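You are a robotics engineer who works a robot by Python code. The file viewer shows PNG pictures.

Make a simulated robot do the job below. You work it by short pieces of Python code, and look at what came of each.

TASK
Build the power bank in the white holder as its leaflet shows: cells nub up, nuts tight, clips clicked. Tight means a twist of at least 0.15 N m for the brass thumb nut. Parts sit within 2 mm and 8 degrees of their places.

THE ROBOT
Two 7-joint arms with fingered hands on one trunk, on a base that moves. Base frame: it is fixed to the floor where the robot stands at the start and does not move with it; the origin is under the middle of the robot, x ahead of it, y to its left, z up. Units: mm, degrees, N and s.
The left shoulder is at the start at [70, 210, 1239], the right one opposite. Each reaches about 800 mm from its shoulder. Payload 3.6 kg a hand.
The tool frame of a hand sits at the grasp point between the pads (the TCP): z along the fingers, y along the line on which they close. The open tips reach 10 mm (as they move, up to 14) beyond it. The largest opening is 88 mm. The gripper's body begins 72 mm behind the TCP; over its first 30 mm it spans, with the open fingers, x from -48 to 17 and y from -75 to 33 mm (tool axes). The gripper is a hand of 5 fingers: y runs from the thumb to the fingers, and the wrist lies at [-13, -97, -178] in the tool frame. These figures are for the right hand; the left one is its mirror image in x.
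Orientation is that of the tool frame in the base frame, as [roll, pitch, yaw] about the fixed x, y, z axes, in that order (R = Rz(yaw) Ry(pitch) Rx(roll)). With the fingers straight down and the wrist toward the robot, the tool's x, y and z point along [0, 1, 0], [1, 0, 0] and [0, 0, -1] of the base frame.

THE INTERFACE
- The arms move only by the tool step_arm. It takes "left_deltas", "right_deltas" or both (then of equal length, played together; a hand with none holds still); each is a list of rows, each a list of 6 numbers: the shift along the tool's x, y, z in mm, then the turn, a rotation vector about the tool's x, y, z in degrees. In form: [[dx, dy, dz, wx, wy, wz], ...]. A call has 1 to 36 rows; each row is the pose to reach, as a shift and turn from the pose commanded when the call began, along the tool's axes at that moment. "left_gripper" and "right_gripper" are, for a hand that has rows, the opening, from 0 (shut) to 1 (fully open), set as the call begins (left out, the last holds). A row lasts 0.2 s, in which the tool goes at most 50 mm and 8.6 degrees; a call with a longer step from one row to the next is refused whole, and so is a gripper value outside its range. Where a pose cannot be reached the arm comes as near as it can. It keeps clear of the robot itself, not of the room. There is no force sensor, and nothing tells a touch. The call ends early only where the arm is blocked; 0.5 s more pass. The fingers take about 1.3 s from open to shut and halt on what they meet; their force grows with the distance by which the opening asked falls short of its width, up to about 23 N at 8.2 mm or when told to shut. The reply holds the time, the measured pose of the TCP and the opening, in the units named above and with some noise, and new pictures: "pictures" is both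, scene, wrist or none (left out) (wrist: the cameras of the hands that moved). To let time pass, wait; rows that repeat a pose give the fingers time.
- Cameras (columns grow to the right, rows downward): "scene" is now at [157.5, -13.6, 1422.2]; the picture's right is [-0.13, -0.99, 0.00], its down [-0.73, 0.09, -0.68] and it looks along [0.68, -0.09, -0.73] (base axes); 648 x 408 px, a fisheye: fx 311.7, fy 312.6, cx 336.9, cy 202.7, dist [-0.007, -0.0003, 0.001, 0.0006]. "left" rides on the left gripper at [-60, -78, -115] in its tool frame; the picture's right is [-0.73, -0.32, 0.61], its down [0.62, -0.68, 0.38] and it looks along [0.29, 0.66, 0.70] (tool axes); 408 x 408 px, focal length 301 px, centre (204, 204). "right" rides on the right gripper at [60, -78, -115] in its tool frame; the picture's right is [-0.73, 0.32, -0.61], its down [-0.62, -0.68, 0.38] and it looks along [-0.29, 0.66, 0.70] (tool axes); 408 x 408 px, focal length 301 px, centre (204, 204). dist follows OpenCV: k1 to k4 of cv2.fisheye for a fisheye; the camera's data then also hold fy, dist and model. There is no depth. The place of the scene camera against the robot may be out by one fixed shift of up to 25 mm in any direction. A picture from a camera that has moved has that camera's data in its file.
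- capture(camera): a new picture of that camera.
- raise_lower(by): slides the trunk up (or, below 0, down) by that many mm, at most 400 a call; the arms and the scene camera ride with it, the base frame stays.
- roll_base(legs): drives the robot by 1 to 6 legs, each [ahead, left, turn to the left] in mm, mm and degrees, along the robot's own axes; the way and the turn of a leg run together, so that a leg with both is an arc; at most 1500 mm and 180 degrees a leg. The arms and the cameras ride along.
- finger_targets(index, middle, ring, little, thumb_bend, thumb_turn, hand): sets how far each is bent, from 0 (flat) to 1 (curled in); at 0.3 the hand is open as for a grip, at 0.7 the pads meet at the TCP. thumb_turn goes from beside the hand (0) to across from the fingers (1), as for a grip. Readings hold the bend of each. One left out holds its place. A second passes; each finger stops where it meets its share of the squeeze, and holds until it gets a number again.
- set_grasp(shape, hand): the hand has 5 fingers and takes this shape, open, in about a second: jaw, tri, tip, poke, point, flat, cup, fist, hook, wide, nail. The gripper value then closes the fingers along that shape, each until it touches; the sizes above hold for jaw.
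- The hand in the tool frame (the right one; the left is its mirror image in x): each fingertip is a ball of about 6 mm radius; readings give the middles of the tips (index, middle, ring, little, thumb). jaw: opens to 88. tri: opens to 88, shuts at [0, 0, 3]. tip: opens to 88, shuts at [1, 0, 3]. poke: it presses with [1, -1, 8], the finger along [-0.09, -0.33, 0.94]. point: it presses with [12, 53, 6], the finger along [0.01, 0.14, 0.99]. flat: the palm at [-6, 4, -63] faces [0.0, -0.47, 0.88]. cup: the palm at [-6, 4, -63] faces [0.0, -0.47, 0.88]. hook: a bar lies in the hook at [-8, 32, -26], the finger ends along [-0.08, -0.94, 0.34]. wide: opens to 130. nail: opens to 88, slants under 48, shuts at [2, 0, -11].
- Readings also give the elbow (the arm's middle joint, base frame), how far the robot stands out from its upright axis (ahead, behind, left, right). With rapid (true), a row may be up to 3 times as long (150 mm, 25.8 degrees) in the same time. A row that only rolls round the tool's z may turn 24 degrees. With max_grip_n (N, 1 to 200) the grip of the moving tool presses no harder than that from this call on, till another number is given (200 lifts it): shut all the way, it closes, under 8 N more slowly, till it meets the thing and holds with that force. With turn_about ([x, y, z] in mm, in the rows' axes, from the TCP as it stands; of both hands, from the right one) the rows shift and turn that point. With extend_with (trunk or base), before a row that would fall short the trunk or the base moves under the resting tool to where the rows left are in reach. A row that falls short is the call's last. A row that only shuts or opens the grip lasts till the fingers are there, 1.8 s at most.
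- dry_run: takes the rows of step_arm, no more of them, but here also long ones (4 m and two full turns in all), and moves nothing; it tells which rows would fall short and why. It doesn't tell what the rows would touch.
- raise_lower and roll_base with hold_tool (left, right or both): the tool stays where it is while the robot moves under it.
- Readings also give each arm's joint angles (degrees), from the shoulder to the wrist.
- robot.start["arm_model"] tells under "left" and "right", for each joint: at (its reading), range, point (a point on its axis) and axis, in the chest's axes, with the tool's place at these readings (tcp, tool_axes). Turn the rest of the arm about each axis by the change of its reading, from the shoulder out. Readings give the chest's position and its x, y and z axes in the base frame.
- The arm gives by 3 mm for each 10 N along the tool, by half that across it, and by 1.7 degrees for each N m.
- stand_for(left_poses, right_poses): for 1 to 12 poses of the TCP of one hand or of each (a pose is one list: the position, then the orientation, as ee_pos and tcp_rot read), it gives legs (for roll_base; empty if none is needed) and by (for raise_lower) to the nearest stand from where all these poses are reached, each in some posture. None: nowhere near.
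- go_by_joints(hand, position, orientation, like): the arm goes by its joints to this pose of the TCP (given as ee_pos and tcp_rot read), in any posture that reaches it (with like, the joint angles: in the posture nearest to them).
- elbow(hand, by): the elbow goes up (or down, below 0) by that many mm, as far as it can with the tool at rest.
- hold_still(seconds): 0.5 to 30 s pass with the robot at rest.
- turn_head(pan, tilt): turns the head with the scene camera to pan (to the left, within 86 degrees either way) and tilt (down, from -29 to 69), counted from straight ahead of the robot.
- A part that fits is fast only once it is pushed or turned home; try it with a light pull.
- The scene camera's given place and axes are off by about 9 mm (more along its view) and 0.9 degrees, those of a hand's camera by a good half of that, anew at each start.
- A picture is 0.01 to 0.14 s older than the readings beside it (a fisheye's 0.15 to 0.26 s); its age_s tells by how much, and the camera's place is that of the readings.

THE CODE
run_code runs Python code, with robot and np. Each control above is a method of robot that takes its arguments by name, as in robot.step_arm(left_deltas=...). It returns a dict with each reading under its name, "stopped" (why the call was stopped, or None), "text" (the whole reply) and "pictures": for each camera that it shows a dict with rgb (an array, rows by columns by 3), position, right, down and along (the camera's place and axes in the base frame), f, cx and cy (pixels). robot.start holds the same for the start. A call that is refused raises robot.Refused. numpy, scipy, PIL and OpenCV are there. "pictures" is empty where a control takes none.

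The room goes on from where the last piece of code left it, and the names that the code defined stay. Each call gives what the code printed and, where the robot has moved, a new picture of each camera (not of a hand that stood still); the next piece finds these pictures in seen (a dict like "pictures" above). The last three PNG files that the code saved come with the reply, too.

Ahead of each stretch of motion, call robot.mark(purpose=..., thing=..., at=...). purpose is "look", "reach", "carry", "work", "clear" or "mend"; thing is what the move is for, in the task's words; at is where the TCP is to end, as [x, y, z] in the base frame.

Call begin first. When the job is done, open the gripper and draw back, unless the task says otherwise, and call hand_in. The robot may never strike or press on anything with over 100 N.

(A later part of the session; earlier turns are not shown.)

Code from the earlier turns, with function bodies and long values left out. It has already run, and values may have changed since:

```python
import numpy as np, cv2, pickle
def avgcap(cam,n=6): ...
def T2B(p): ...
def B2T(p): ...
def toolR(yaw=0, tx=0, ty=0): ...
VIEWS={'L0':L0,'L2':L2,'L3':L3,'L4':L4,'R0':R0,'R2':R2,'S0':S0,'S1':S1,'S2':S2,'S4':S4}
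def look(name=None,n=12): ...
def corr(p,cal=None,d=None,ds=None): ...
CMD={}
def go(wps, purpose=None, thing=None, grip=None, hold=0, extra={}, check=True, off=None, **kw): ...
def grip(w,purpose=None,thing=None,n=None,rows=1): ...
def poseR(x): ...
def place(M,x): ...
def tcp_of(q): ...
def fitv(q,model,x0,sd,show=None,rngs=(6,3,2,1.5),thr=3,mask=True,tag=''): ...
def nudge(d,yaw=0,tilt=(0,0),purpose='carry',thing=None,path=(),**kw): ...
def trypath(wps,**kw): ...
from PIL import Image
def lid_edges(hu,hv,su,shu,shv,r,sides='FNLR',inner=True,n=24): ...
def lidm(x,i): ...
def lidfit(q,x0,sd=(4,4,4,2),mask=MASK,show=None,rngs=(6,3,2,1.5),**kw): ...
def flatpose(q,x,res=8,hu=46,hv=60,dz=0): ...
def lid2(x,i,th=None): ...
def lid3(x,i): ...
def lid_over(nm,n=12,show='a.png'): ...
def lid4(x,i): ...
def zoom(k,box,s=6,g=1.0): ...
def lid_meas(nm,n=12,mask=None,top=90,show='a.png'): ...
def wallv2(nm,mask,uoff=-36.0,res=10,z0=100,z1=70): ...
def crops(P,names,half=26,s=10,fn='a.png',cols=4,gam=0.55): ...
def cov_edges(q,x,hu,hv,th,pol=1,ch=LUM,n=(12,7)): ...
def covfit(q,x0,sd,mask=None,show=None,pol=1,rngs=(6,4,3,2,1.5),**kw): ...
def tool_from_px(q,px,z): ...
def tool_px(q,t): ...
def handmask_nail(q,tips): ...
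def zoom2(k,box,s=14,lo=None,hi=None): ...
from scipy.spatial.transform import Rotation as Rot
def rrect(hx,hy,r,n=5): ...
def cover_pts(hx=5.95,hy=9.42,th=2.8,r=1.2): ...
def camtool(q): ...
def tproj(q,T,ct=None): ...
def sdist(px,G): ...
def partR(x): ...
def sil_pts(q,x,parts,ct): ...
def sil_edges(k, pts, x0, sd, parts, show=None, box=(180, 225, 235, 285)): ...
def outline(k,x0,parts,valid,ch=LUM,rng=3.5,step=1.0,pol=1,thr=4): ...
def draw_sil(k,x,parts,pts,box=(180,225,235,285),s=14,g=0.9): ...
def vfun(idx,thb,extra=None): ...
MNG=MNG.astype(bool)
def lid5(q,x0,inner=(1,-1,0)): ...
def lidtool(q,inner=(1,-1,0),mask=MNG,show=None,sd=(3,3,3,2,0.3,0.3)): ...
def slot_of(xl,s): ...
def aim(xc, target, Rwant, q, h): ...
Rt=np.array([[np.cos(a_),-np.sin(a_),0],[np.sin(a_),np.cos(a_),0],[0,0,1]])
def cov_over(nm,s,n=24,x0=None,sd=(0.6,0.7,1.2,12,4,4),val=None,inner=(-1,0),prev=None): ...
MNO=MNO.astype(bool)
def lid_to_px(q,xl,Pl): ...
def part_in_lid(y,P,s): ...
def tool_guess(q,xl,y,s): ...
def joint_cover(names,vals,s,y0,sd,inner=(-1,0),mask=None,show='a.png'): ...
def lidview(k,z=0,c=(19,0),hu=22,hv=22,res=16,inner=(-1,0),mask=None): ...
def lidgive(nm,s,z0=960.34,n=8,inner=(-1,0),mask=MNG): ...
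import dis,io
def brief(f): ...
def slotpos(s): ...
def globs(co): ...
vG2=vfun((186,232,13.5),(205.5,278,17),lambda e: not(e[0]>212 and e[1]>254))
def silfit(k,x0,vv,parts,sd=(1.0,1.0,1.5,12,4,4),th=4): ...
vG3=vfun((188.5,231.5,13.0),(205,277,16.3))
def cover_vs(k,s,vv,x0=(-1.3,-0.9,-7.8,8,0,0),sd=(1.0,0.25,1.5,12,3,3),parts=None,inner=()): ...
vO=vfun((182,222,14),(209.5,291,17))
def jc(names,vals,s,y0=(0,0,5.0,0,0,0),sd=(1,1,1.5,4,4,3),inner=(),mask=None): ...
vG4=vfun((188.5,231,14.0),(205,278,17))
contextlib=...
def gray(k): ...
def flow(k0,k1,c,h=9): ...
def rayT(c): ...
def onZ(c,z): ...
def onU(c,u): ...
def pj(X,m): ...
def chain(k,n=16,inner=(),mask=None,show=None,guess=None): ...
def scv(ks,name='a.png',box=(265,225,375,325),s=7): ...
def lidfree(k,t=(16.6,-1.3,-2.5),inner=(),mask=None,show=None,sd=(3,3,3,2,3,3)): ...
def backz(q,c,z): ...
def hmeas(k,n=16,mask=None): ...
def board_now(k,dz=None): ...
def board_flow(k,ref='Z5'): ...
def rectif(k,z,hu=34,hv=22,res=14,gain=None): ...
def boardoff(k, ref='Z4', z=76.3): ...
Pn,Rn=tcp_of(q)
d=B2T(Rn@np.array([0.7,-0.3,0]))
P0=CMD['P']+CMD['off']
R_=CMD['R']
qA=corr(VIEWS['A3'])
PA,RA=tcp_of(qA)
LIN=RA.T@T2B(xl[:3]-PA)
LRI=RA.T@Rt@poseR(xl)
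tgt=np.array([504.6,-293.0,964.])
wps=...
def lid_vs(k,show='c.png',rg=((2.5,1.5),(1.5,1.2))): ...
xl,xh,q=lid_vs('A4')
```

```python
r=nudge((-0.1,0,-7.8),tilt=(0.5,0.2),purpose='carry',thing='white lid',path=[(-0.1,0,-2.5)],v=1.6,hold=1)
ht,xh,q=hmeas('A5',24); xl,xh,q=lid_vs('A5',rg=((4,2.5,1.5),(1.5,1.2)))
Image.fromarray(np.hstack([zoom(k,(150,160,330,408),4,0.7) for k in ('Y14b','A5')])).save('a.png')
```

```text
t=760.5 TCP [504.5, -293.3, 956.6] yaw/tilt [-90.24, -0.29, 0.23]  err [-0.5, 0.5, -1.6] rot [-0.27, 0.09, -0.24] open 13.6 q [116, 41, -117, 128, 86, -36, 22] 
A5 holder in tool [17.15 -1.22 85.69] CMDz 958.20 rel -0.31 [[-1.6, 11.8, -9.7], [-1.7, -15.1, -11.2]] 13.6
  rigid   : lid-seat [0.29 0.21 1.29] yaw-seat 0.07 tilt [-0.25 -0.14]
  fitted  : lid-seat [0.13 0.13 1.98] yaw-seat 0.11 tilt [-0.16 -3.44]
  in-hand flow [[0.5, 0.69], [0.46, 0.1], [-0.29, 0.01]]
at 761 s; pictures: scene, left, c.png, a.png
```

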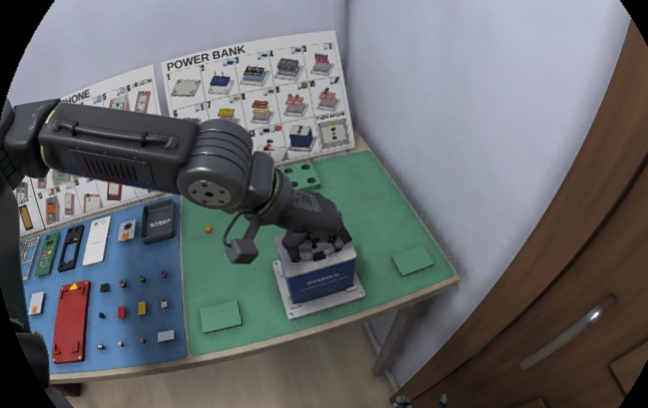

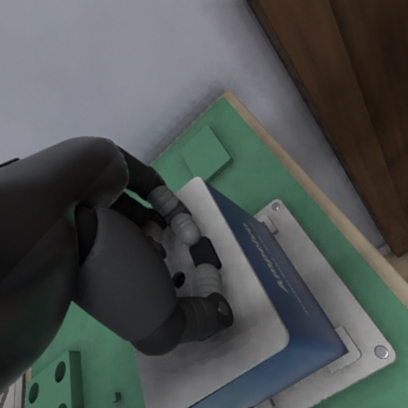

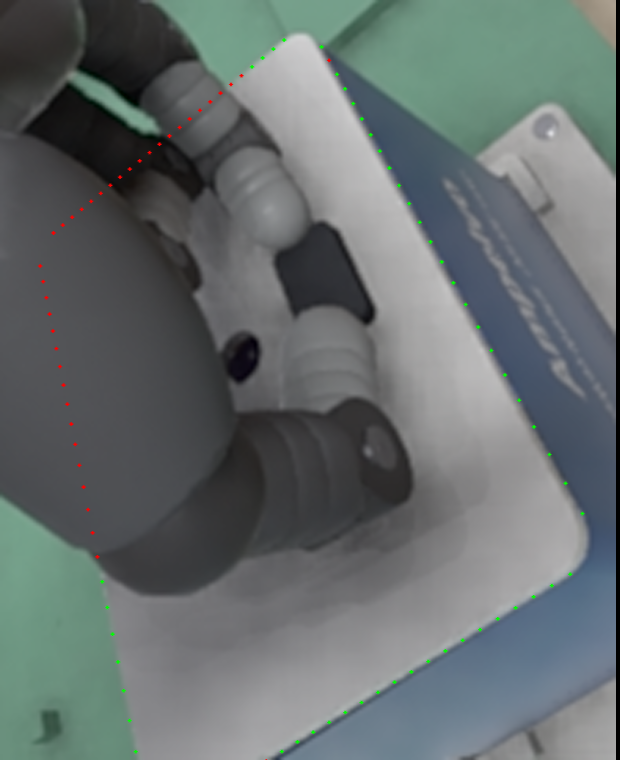

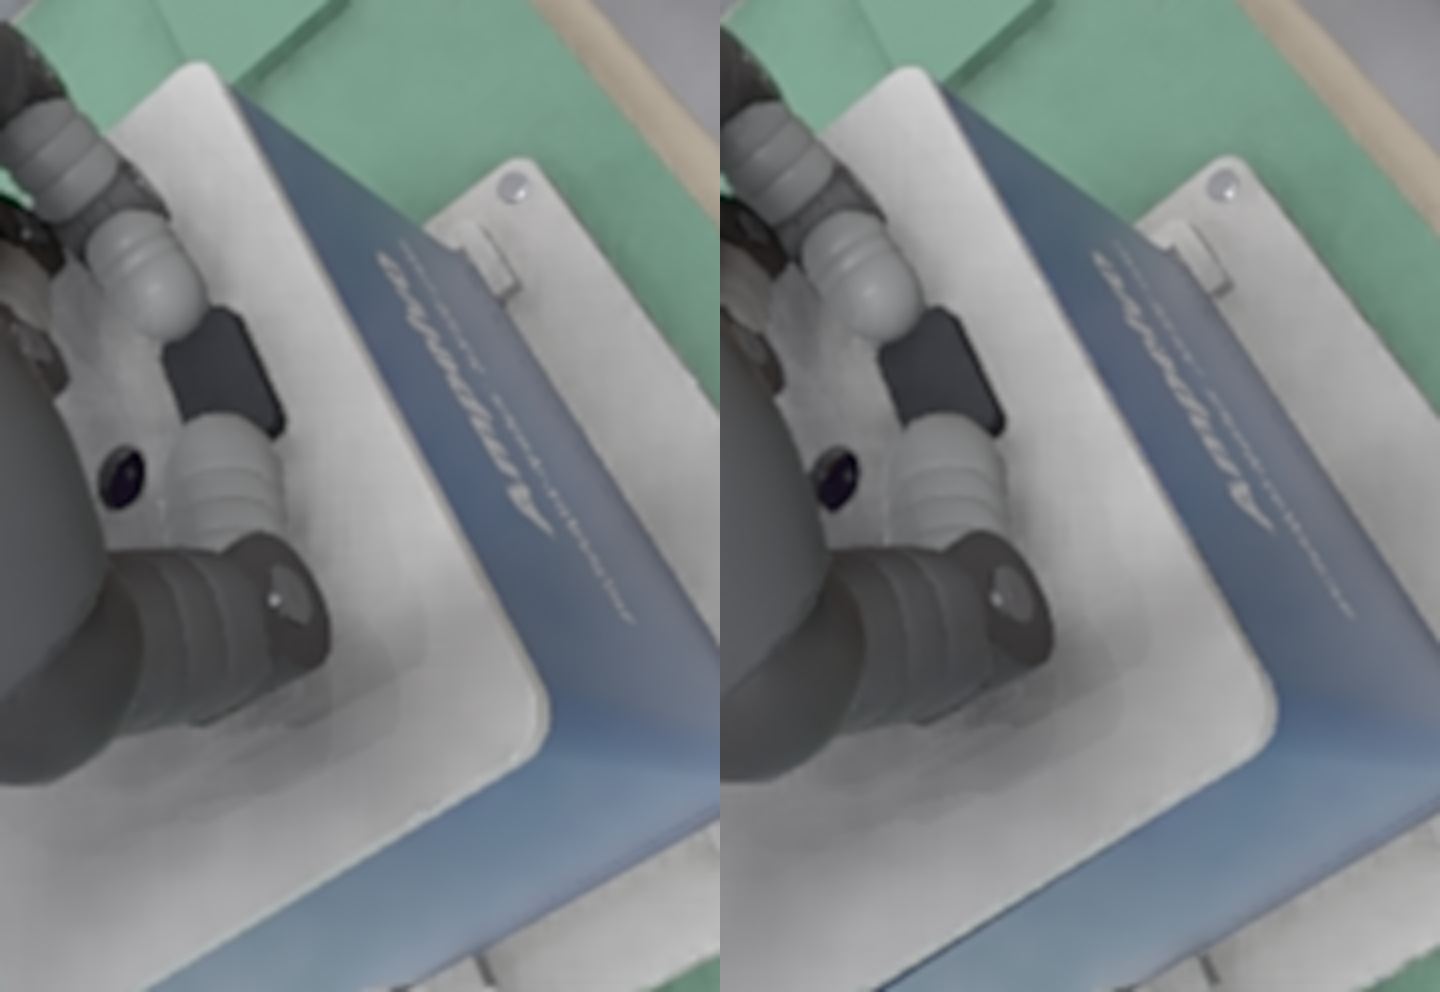

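```python
r=grip(27,'carry','white lid',8)
xl,xh,q=chain('A6',24,show='c.png',guess=np.array([0,0,89.0,0.9,0,-1.5]))
Image.fromarray(np.hstack([zoom(k,(130,160,330,408),4,0.7) for k in ('Y12','A6')])).save('a.png')
```

```text
t=762.2 TCP [505.7, -293.7, 956.2] yaw/tilt [-90.3, -0.36, 0.32]  err [0.7, 0.1, -2.0] rot [-0.18, 0.16, -0.29] open 30.5 q [116, 41, -117, 128, 86, -36, 22] 
   tips [-1.5, 21.6, -10.5] [-0.4, -20.6, -10.9] bend [0.65, 0.93, 0.96, 0.97, 0.49, 1.0]
A6 CMDz 958.20 holder z in tool 84.87 | lid-holder [ 0.11 -0.26 88.49] yaw/tilt [ 0.81  0.42 -0.02] | open 30.5
at 762 s; pictures: scene, left, c.png, a.png
```

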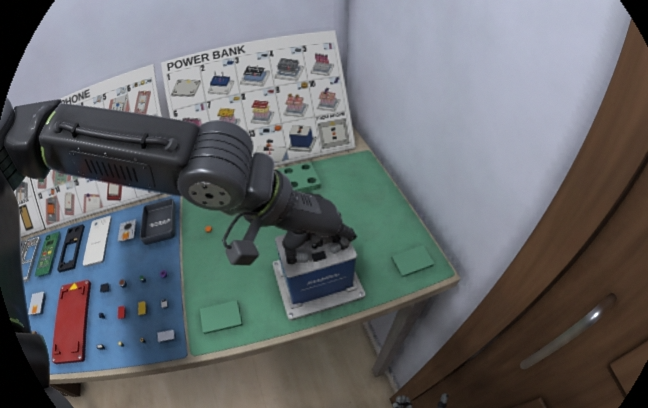

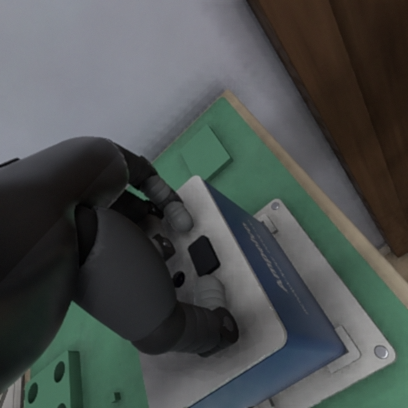

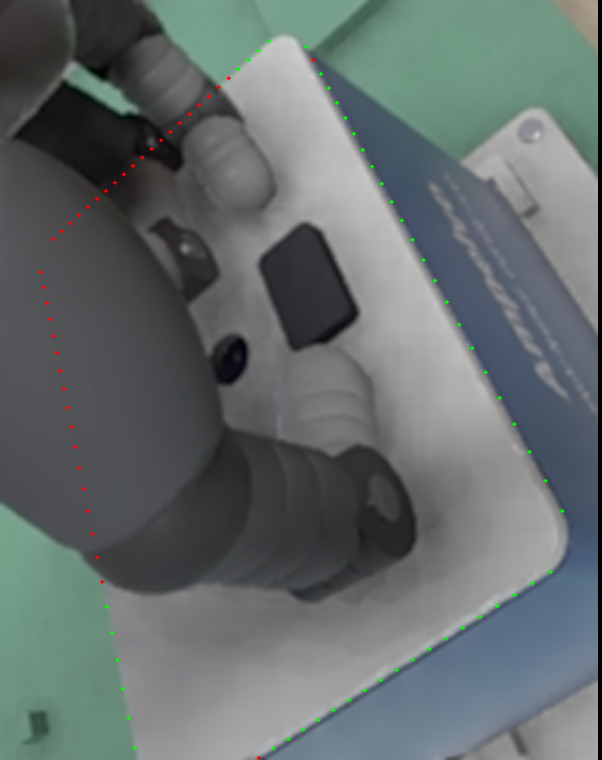

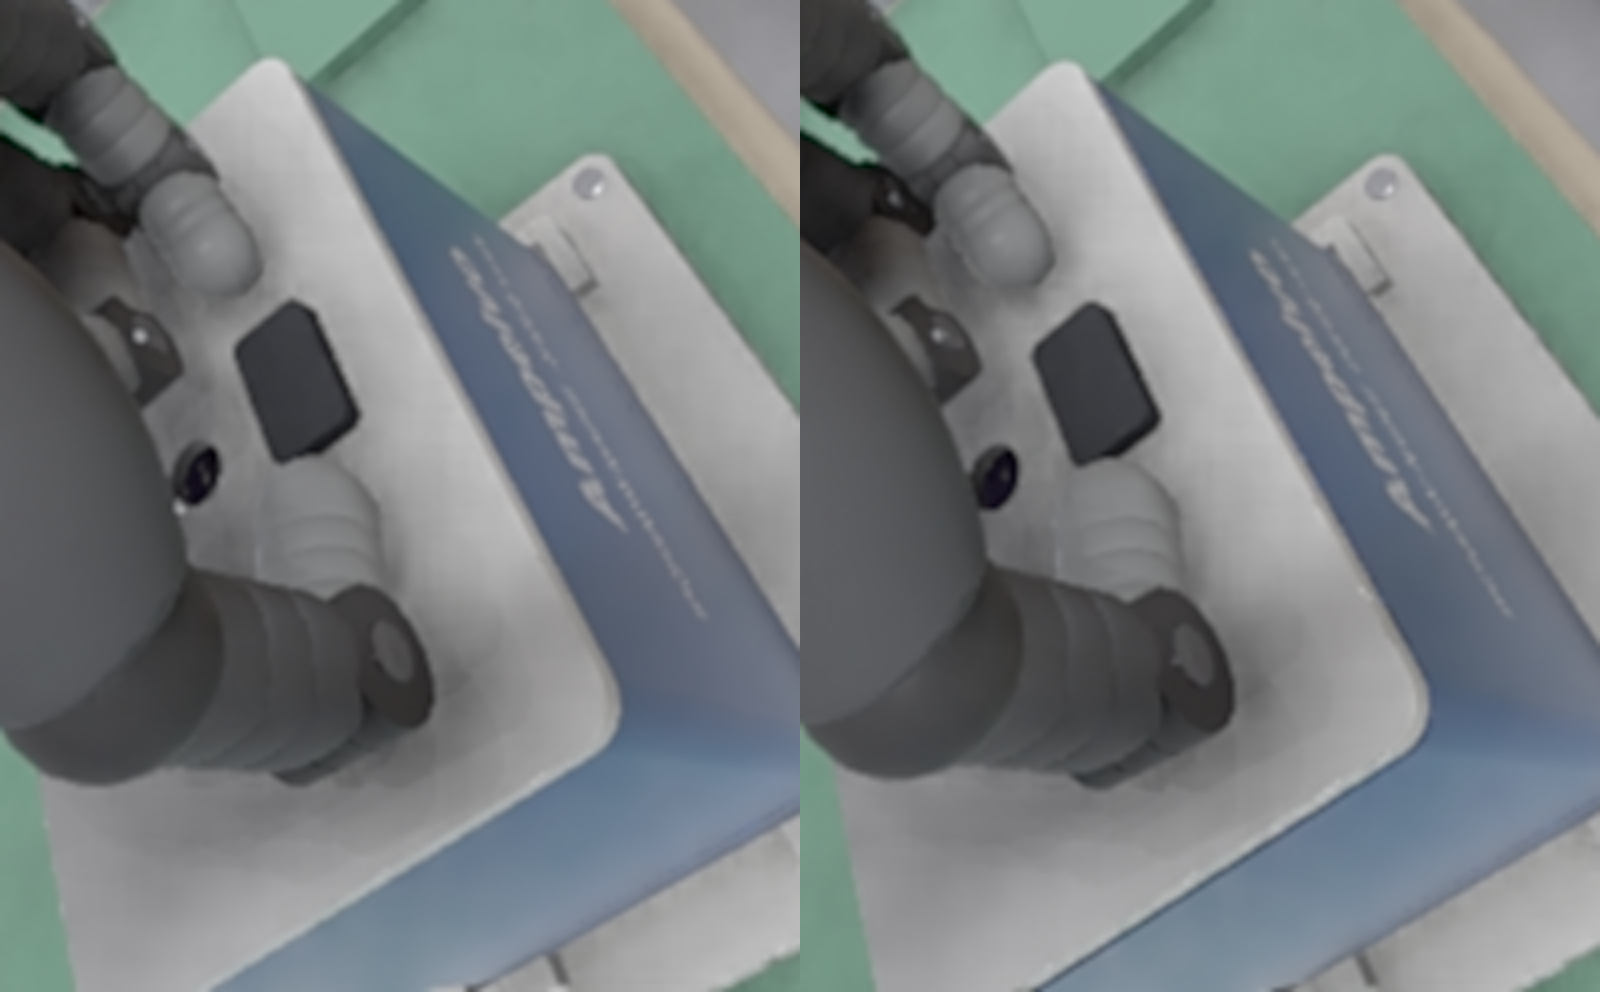

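```python
Pn,Rn=tcp_of(q); lt=Rn.T@T2B(xl[:3]-Pn); print(lt)
P0=CMD['P']+CMD['off']; Rw=toolR(-89.1,0,0)
d=B2T(Rn@np.array([lt[0]+2.6,lt[1]+1.3,0])); d[2]=0
r=go([(P0+0.25*d+[0,0,5],CMD['R'],7),(P0+d+[0,0,4],Rw,9)],'work','white lid')
xl,xh,q=chain('A7',12,guess=np.array([0,0,88.6,0.9,0,0]))
Pn,Rn=tcp_of(q); lt=Rn.T@T2B(xl[:3]-Pn); print(lt)
d=B2T(Rn@np.array([lt[0]+2.6,lt[1]+1.3,0])); d[2]=0
P0=CMD['P']+CMD['off']; dz=lt[2]+4.7+1.2+9.0
r=go([(P0+d+[0,0,-0.6],Rw,0.3),(P0+d+[0,0,-dz],Rw,3)],'work','white lid',grip=0,hold=1,extra={'max_grip_n':12})
xl,xh,q=chain('A8',16,show='c.png'); hmeas('A8',0)
```

```text
[16.65338425 -1.49705013 -3.61984662]
t=763.5 TCP [525.5, -294.2, 959.5] yaw/tilt [-89.07, -0.02, -0.46]  err [1.3, -0.5, -2.7] rot [-0.46, 0.01, 0.03] open 27.4 q [115, 42, -116, 126, 88, -36, 19] 
A7 CMDz 962.20 holder z in tool 88.66 | lid-holder [ 0.32  0.43 88.45] yaw/tilt [ 0.95 -0.35 -0.08] | open 27.4
[-1.4704388  -2.28988749  0.20735249]
t=767.7 TCP [525.2, -293.5, 952.5] yaw/tilt [-89.11, 0.09, -0.9]  err [-0.2, -0.8, 5.4] rot [-0.9, -0.1, -0.01] open 0.1 q [115, 42, -118, 126, 87, -34, 19] 
A8 CMDz 947.09 holder z in tool 81.72 | lid-holder [-0.07  0.18 87.61] yaw/tilt [ 0.76 -0.13 -0.09] | open 0.1
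A8 holder in tool [-3.42 -2.49 81.72] CMDz 947.09 rel 6.82 [[-3.0, 1.9, -12.4], [-1.6, -5.8, -12.0]] 0.1
at 768 s; pictures: scene, left, c.png
```

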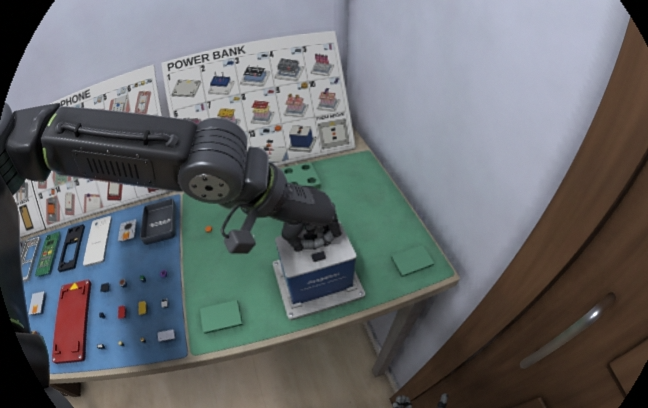

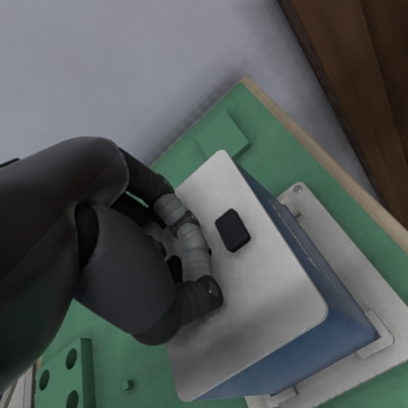

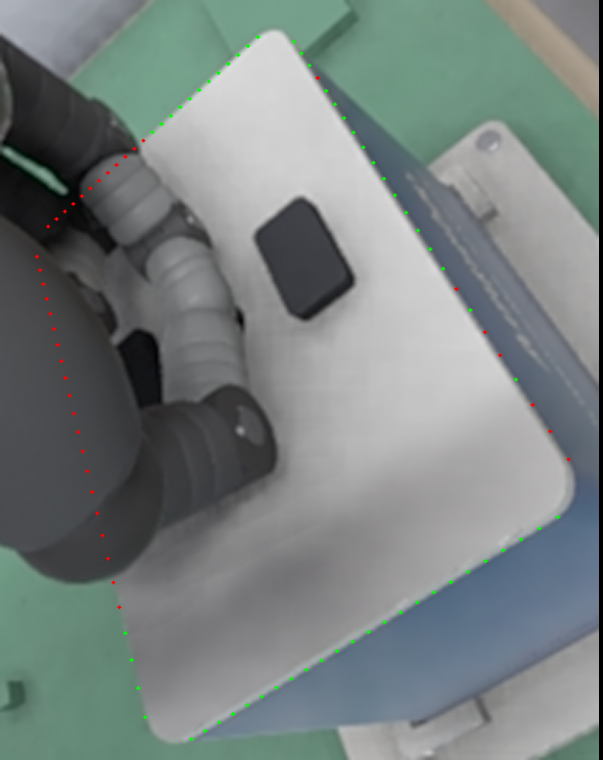

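```python
r=nudge((0,0,-4.0),purpose='work',thing='white lid',v=2,hold=1)
xl,xh,q=chain('A9',12); hmeas('A9',0)
P0=CMD['P']+CMD['off']; Rw=toolR(-89.1,0,0)
Pn,Rn=tcp_of(q)
tgt=np.r_[P0[:2]+[17.9,0.6],962.5]
r=go([(np.r_[P0[:2],960.],Rw,8),(np.r_[P0[:2]+[5,0.2],963.],Rw,8),(tgt,Rw,8)],'work','first port cover')
xl,xh,q=chain('A10',16); hmeas('A10',0)
Pn,Rn=tcp_of(q); print('far slot in tool',(Rn.T@T2B(slot_of(xl,1)-Pn)).round(2))
```

```text
t=768.8 TCP [526.9, -293.5, 951.6] yaw/tilt [-89.08, 0.09, -1.06]  err [1.6, -0.8, 8.5] rot [-1.06, -0.11, 0.02] open 1.0 q [114, 42, -118, 126, 86, -34, 19] 
A9 CMDz 943.09 holder z in tool 81.25 | lid-holder [-0.05 -0.01 87.39] yaw/tilt [ 0.7  -0.15 -0.02] | open 1.0
A9 holder in tool [-3.63 -3.32 81.25] CMDz 943.09 rel 10.36 [[-3.7, 1.9, -13.4], [-1.6, -5.8, -12.0]] 1.0
t=770.5 TCP [544.3, -291.8, 961.3] yaw/tilt [-89.12, 0.04, -0.36]  err [1.0, 0.3, -3.2] rot [-0.36, -0.04, -0.02] open 0.0 q [114, 43, -116, 122, 93, -36, 12] 
A10 CMDz 964.50 holder z in tool 90.97 | lid-holder [-0.21 -0.05 87.55] yaw/tilt [ 0.79 -0.15 -0.06] | open 0.0
A10 holder in tool [-21.26  -0.63  90.97] CMDz 964.50 rel -1.33 [[-4.4, 1.9, -11.0], [-2.0, -5.8, -11.7]] 0.0
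far slot in tool [-2.37  0.    3.41]
at 770 s; pictures: scene, left
```

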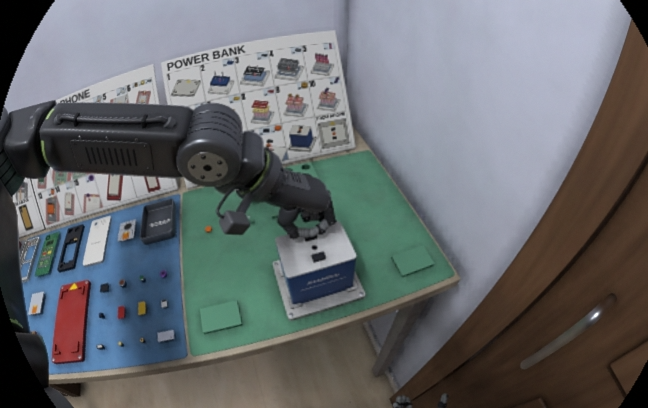

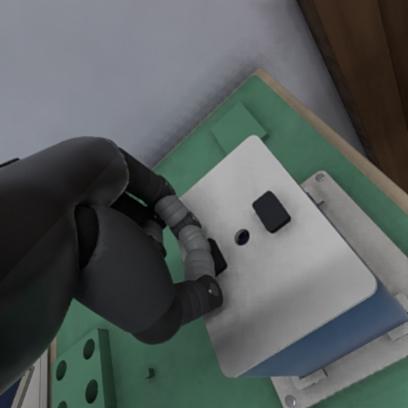

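```python
st=Rn.T@T2B(slot_of(xl,1)-Pn)
d=B2T(Rn@np.array([st[0]+2.2,st[1]+0.9,0])); d[2]=0
P0=CMD['P']+CMD['off']
r=go([(P0+d,Rw,0.45),(P0+d+[0,0,-7.2],Rw,2.5)],'work','first port cover',grip=28,hold=1,extra={'max_grip_n':9})
def pullm(k,s,n=16,mask=None):
    xl_,xh_,qq=chain(k,n,mask=mask); Pk,Rk=tcp_of(qq); t_=Rk.T@T2B(xh_[:3]-Pk)
    print('   rel %.2f'%(t_[2]-CMD['P'][2]+872.2),'seat in tool',(Rk.T@T2B(slot_of(xl_,s)-Pk)).round(2),VIEWS[k]['tips'][[0,4]].tolist())
    return xl_,xh_,qq
xl,xh,q=pullm('A11',1)
```

```text
t=772.6 TCP [543.3, -292.6, 954.4] yaw/tilt [-89.08, 0.02, -0.46]  err [0.2, 0.4, -2.9] rot [-0.46, -0.03, 0.02] open 28.5 q [114, 43, -117, 122, 92, -36, 13] 
A11 CMDz 957.30 holder z in tool 84.88 | lid-holder [-0.09  0.15 87.55] yaw/tilt [ 0.79 -0.21  0.12] | open 28.5
   rel -0.22 seat in tool [-1.94 -1.57 -2.62] [[-1.9, 20.7, -11.1], [-0.7, -21.6, -10.2]]
at 773 s; pictures: scene, left
```

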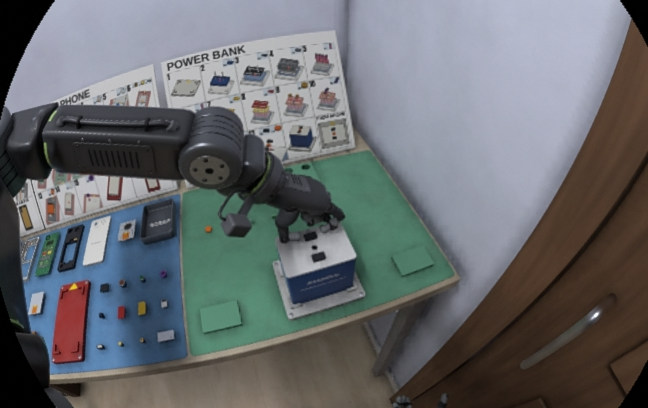

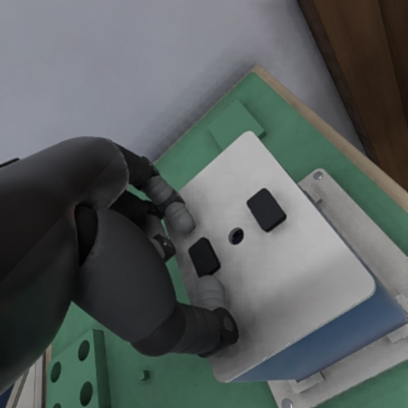

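```python
Pn,Rn=tcp_of(q); d=B2T(Rn@np.array([0.1,-0.5,0])); d[2]=-0.7
r=nudge(d,purpose='work',thing='first port cover',grip=0,hold=4,extra={'max_grip_n':10})
xl,xh,q=pullm('A12',1)
r=nudge((0,0,3.0),purpose='work',thing='first port cover',v=1.2,hold=1)
xl,xh,q=pullm('A13',1)
for k in ('A12','A13'): cover_vs(k,1,vG4,x0=(-2.0,-1.0,-6.2,0,0,0))
Image.fromarray(np.hstack([zoom(k,(170,215,245,300),6,0.8) for k in ('A12','A13')])).save('b.png')
```

```text
t=775.1 TCP [545.4, -292.7, 954.7] yaw/tilt [-89.09, 0.05, -0.4]  err [2.2, -0.2, -1.9] rot [-0.4, -0.05, 0.01] open 14.1 q [114, 43, -117, 122, 92, -36, 13] 
A12 CMDz 956.60 holder z in tool 84.59 | lid-holder [-0.11  0.02 87.57] yaw/tilt [ 0.73 -0.17  0.01] | open 14.1
   rel 0.19 seat in tool [-2.81 -1.17 -2.96] [[-3.7, 12.6, -9.5], [-1.5, -14.5, -12.0]]
t=776.2 TCP [544.3, -291.6, 957.6] yaw/tilt [-89.06, 0.0, -0.34]  err [1.1, 0.9, -2.0] rot [-0.34, -0.01, 0.04] open 13.1 q [114, 43, -116, 122, 92, -36, 12] 
A13 CMDz 959.60 holder z in tool 85.27 | lid-holder [-0.08  0.02 87.53] yaw/tilt [ 0.83 -0.22  0.03] | open 13.1
   rel -2.13 seat in tool [-2.95 -1.32 -2.25] [[-3.7, 12.6, -9.5], [-2.1, -15.7, -10.9]]
lid pose [523.47, -291.8, 957.74, 0.76, -0.09, -0.01] n 57/58 mad 0.06 sd [0.06, 0.05, 0.12] | rel TCP [-21.95, 0.94, 3.05] hand yaw [-89.09, 0.05, -0.4]
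A12 tool pose [-2.56, -1.05, -6.43, 0.23, -0.34, -1.62] sd [0.15, 0.23, 0.31, 1.2, 0.78, 0.42] rms px 0.19 n 62
slot in tool [-2.89 -1.22 -3.06] | top-slot [ 0.33 -0.14  3.37] plug-slot [ 0.36 -0.21 -1.93] cover yaw/tilt [-87.5   0.3  -0.7] lid yaw -89.2
lid pose [522.29, -290.61, 959.81, 0.85, -0.22, 0.01] n 57/57 mad 0.05 sd [0.07, 0.05, 0.13] | rel TCP [-22.03, 1.0, 2.25] hand yaw [-89.06, 0.0, -0.34]
A13 tool pose [-2.6, -1.08, -5.54, 1.1, 0.01, -1.73] sd [0.15, 0.23, 0.33, 1.13, 0.67, 0.37] rms px 0.33 n 72
slot in tool [-2.97 -1.32 -2.25] | top-slot [ 0.38 -0.21  3.29] plug-slot [ 0.48 -0.24 -2.01] cover yaw/tilt [-87.3   1.1  -0.3] lid yaw -89.1
at 776 s; pictures: scene, left, a.png, b.png
```

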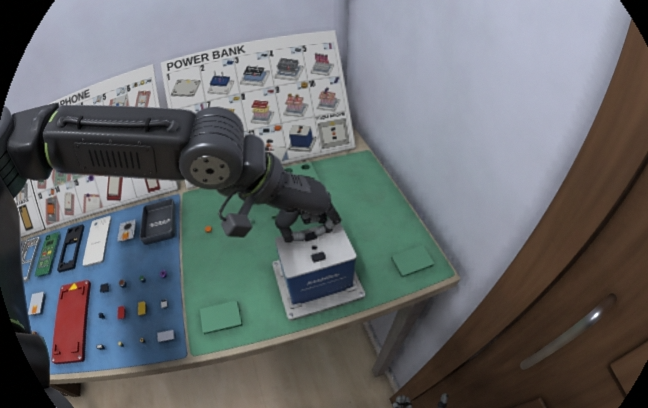

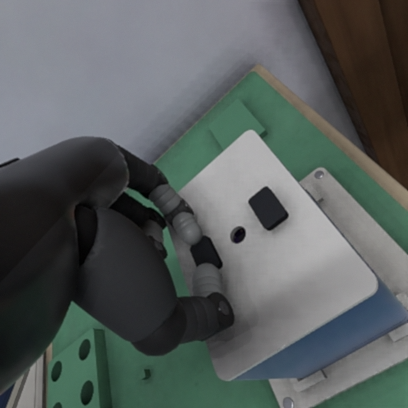

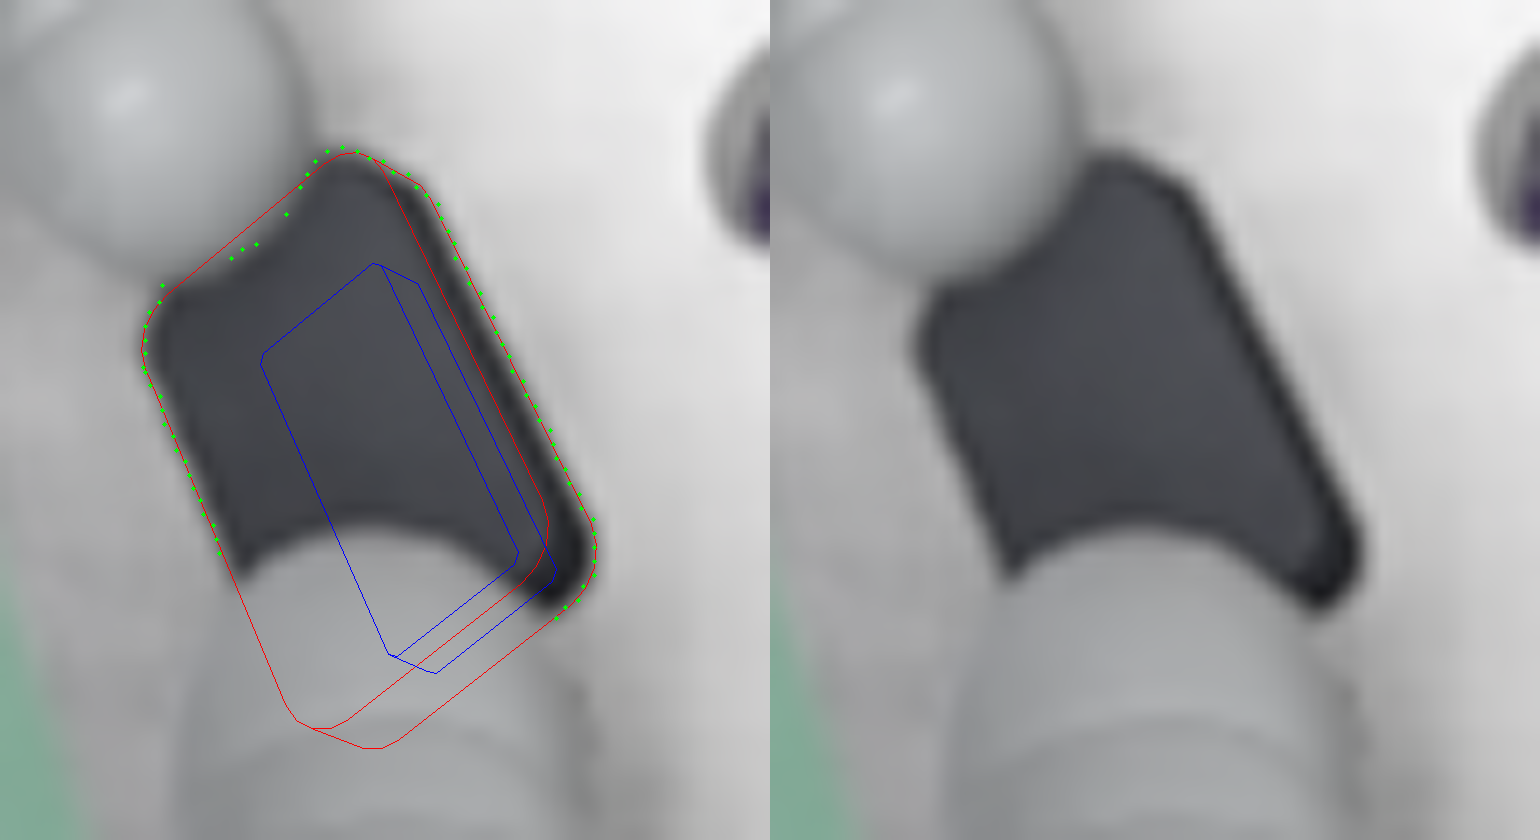

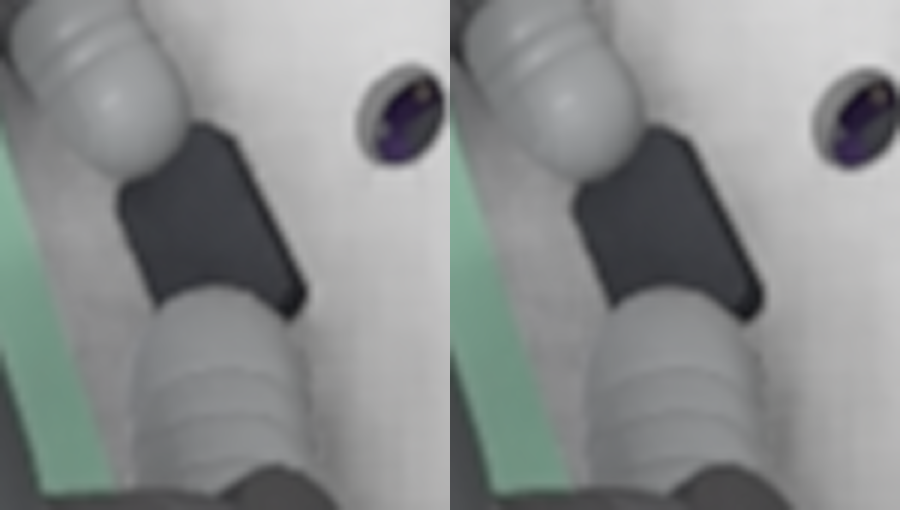

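```python
r=nudge((0,0,1.1),purpose='work',thing='first port cover',v=1.1,hold=2)
xl,xh,q=pullm('A14',1)
cover_vs('A14',1,vG4,x0=(-2.6,-1.0,-5.6,0,0,0))
Image.fromarray(np.hstack([zoom(k,(170,215,245,300),6,0.8) for k in ('A13','A14')])).save('b.png')
```

```text
t=776.9 TCP [545.0, -292.9, 958.4] yaw/tilt [-89.03, 0.02, -0.47]  err [1.8, -0.4, -2.3] rot [-0.47, -0.03, 0.07] open 13.1 q [114, 43, -116, 122, 92, -36, 12] 
A14 CMDz 960.70 holder z in tool 87.08 | lid-holder [-0.03  0.12 87.44] yaw/tilt [ 0.85 -0.28  0.13] | open 13.1
   rel -1.42 seat in tool [-3.09 -1.24 -0.32] [[-3.7, 12.6, -9.5], [-2.1, -15.7, -10.9]]
lid pose [522.84, -291.95, 958.79, 0.87, -0.22, 0.08] n 57/57 mad 0.06 sd [0.07, 0.05, 0.13] | rel TCP [-22.17, 0.93, 0.42] hand yaw [-89.03, 0.02, -0.47]
A14 tool pose [-2.53, -1.04, -4.83, 5.39, -0.78, -0.96] sd [0.14, 0.21, 0.3, 1.15, 0.7, 0.37] rms px 0.22 n 75
slot in tool [-3.12 -1.27 -0.4 ] | top-slot [ 0.59 -0.18  4.43] plug-slot [ 1.09 -0.28 -0.84] cover yaw/tilt [-88.1   5.4  -1.3] lid yaw -89.1
at 777 s; pictures: scene, a.png, b.png
```

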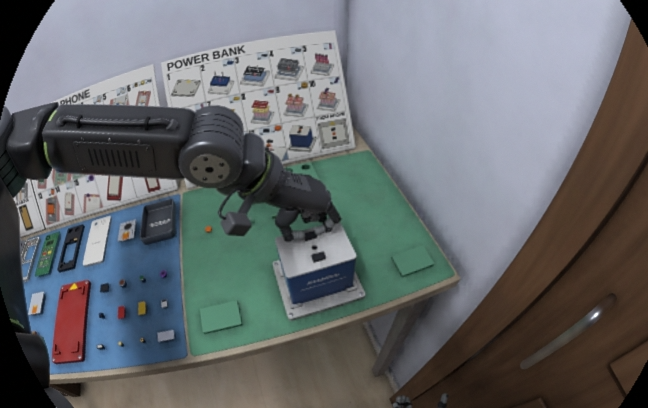

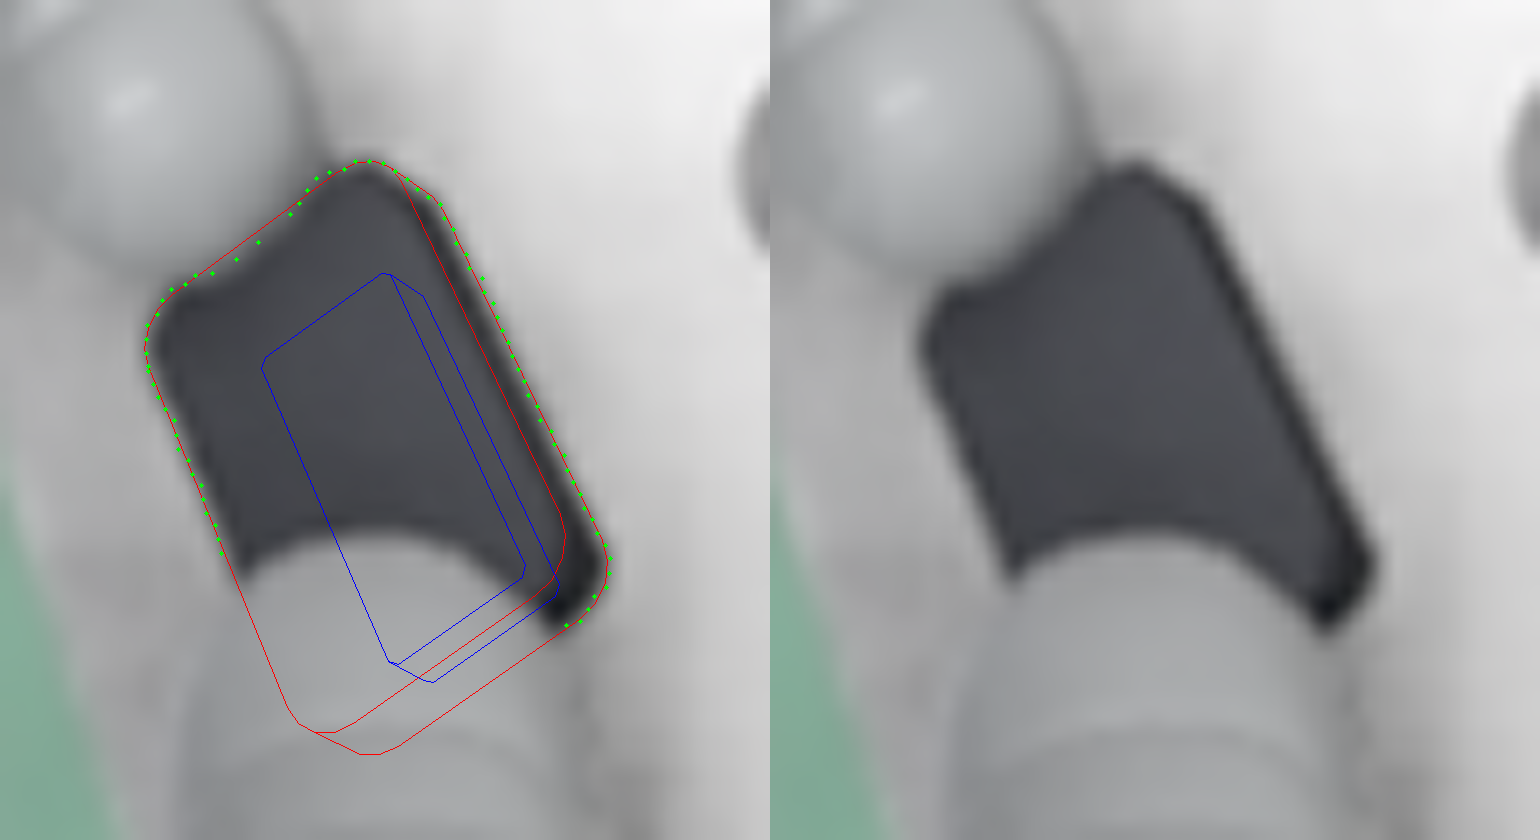

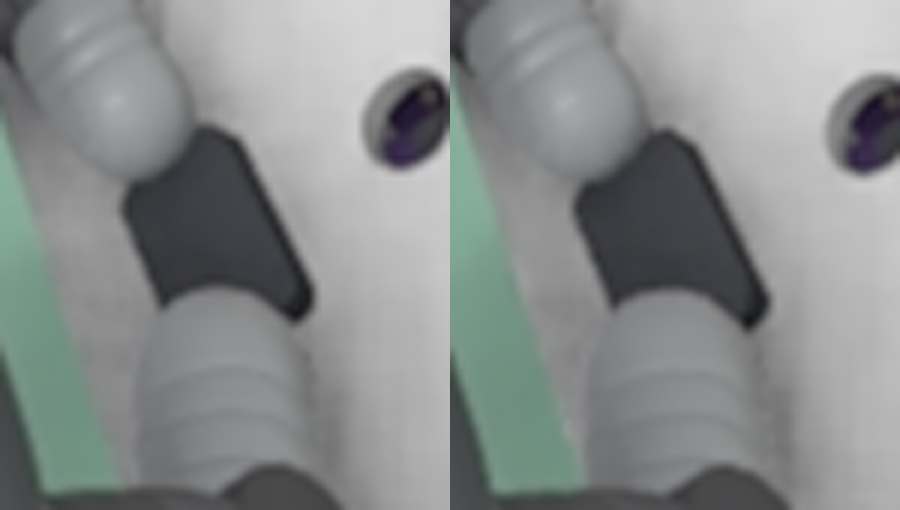

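```python
Pn,Rn=tcp_of(q); d=B2T(Rn@np.array([-1.0,-0.3,0])); d[2]=-4.4
r=nudge(d,purpose='mend',thing='first port cover',path=[(0,0,-0.3)],v=1.5,grip=28,hold=1)
xl,xh,q=pullm('A15',1)
y,D=jc(['A15'],[vO],1,y0=(0,0,5,0,0,0),inner=(0,))
```

```text
t=779.5 TCP [543.2, -292.7, 955.9] yaw/tilt [-89.12, -0.08, -0.46]  err [1.0, -0.5, -0.4] rot [-0.46, 0.07, -0.02] open 28.0 q [114, 43, -118, 123, 92, -35, 13] 
A15 CMDz 956.30 holder z in tool 84.09 | lid-holder [ 0.05 -0.04 87.36] yaw/tilt [ 0.77 -0.27  0.16] | open 28.0
   rel -0.01 seat in tool [-1.55 -0.9  -3.24] [[-1.1, 19.8, -9.9], [-1.0, -21.8, -11.1]]
lid pose [522.68, -291.89, 959.58, 0.75, 0.06, 0.19] n 69/70 mad 0.07 sd [0.06, 0.05, 0.13] | rel TCP [-20.52, 0.81, 3.72] hand yaw [-89.12, -0.08, -0.46]
du dv ztop roll pitch yaw hx hy th r [0.01, 0.39, 4.99, -0.09, -0.13, 1.17, 5.86, 9.39, 2.96, 1.97] 
 sd [0.22, 0.3, 0.42, 0.74, 0.5, 0.35, 0.02, 0.02, 0.02, 0.02] rms 0.18 104
at 780 s; pictures: scene, left, a.png
```

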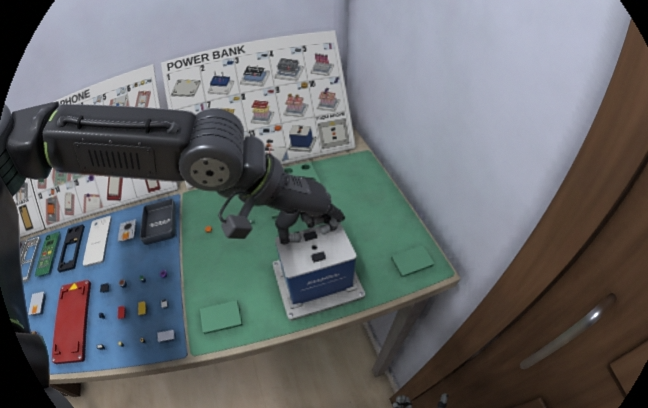

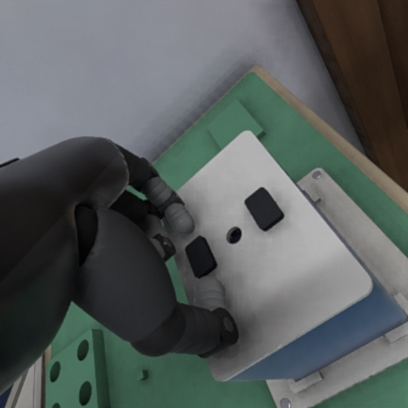

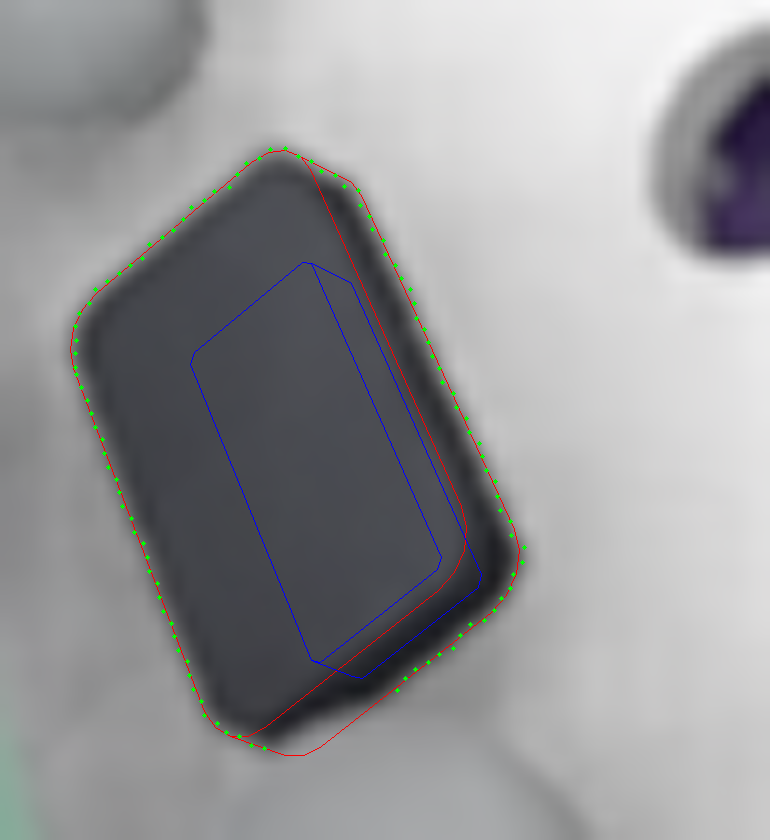

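```python
r=nudge((0,0,-0.8),purpose='mend',thing='first port cover',grip=0,hold=4,extra={'max_grip_n':5})
look('A16',12); cover_vs('A16',1,vG3,x0=(-1.5,-0.9,-8.6,0,0,0),inner=(0,))
r=nudge((0,0,14.5),purpose='mend',thing='first port cover',v=5)
look('A17',24); xx,xl,Sx,q=cover_vs('A17',1,vG2,x0=(-1.5,-0.9,-8.3,3,0,0),inner=(0,))
Image.fromarray(np.hstack([zoom(k,(170,215,245,300),6,0.8) for k in ('A16','A17')])).save('b.png')
```

```text
t=781.3 TCP [544.0, -293.0, 954.4] yaw/tilt [-89.1, 0.0, -0.39]  err [1.8, -0.8, -1.1] rot [-0.39, -0.01, 0.0] open 15.4 q [114, 43, -118, 123, 92, -35, 13] 
lid pose [523.36, -292.48, 958.91, 0.76, -0.02, 0.13] n 69/69 mad 0.05 sd [0.06, 0.06, 0.14] | rel TCP [-20.6, 0.54, 4.47] hand yaw [-89.1, 0.0, -0.39]
A16 tool pose [-1.66, -0.82, -8.89, 3.68, 0.22, 0.07] sd [0.16, 0.24, 0.35, 1.42, 1.02, 0.6] rms px 0.20 n 62
slot in tool [-1.55 -0.79 -4.44] | top-slot [-0.11  0.06  4.46] plug-slot [ 0.23  0.05 -0.83] cover yaw/tilt [-89.2   3.7  -0.2] lid yaw -89.2
t=782.5 TCP [543.1, -292.0, 967.6] yaw/tilt [-89.11, -0.01, -0.38]  err [0.9, 0.2, -2.4] rot [-0.38, 0.0, -0.01] open 15.0 q [116, 43, -116, 123, 94, -37, 12] 
lid pose [522.71, -291.43, 958.07, 0.76, -0.1, 0.21] n 70/71 mad 0.06 sd [0.06, 0.05, 0.13] | rel TCP [-20.39, 0.58, -9.53] hand yaw [-89.11, -0.01, -0.38]
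A17 tool pose [-1.82, -0.81, -8.8, 1.32, 1.53, -0.92] sd [0.2, 0.25, 0.43, 1.35, 1.86, 1.12] rms px 0.21 n 49
slot in tool [-1.33 -0.92  9.6 ] | top-slot [-0.49  0.01 18.39] plug-slot [-0.37  0.12 13.1 ] cover yaw/tilt [-88.2   1.3   1.2] lid yaw -89.2
at 783 s; pictures: scene, left, a.png, b.png
```

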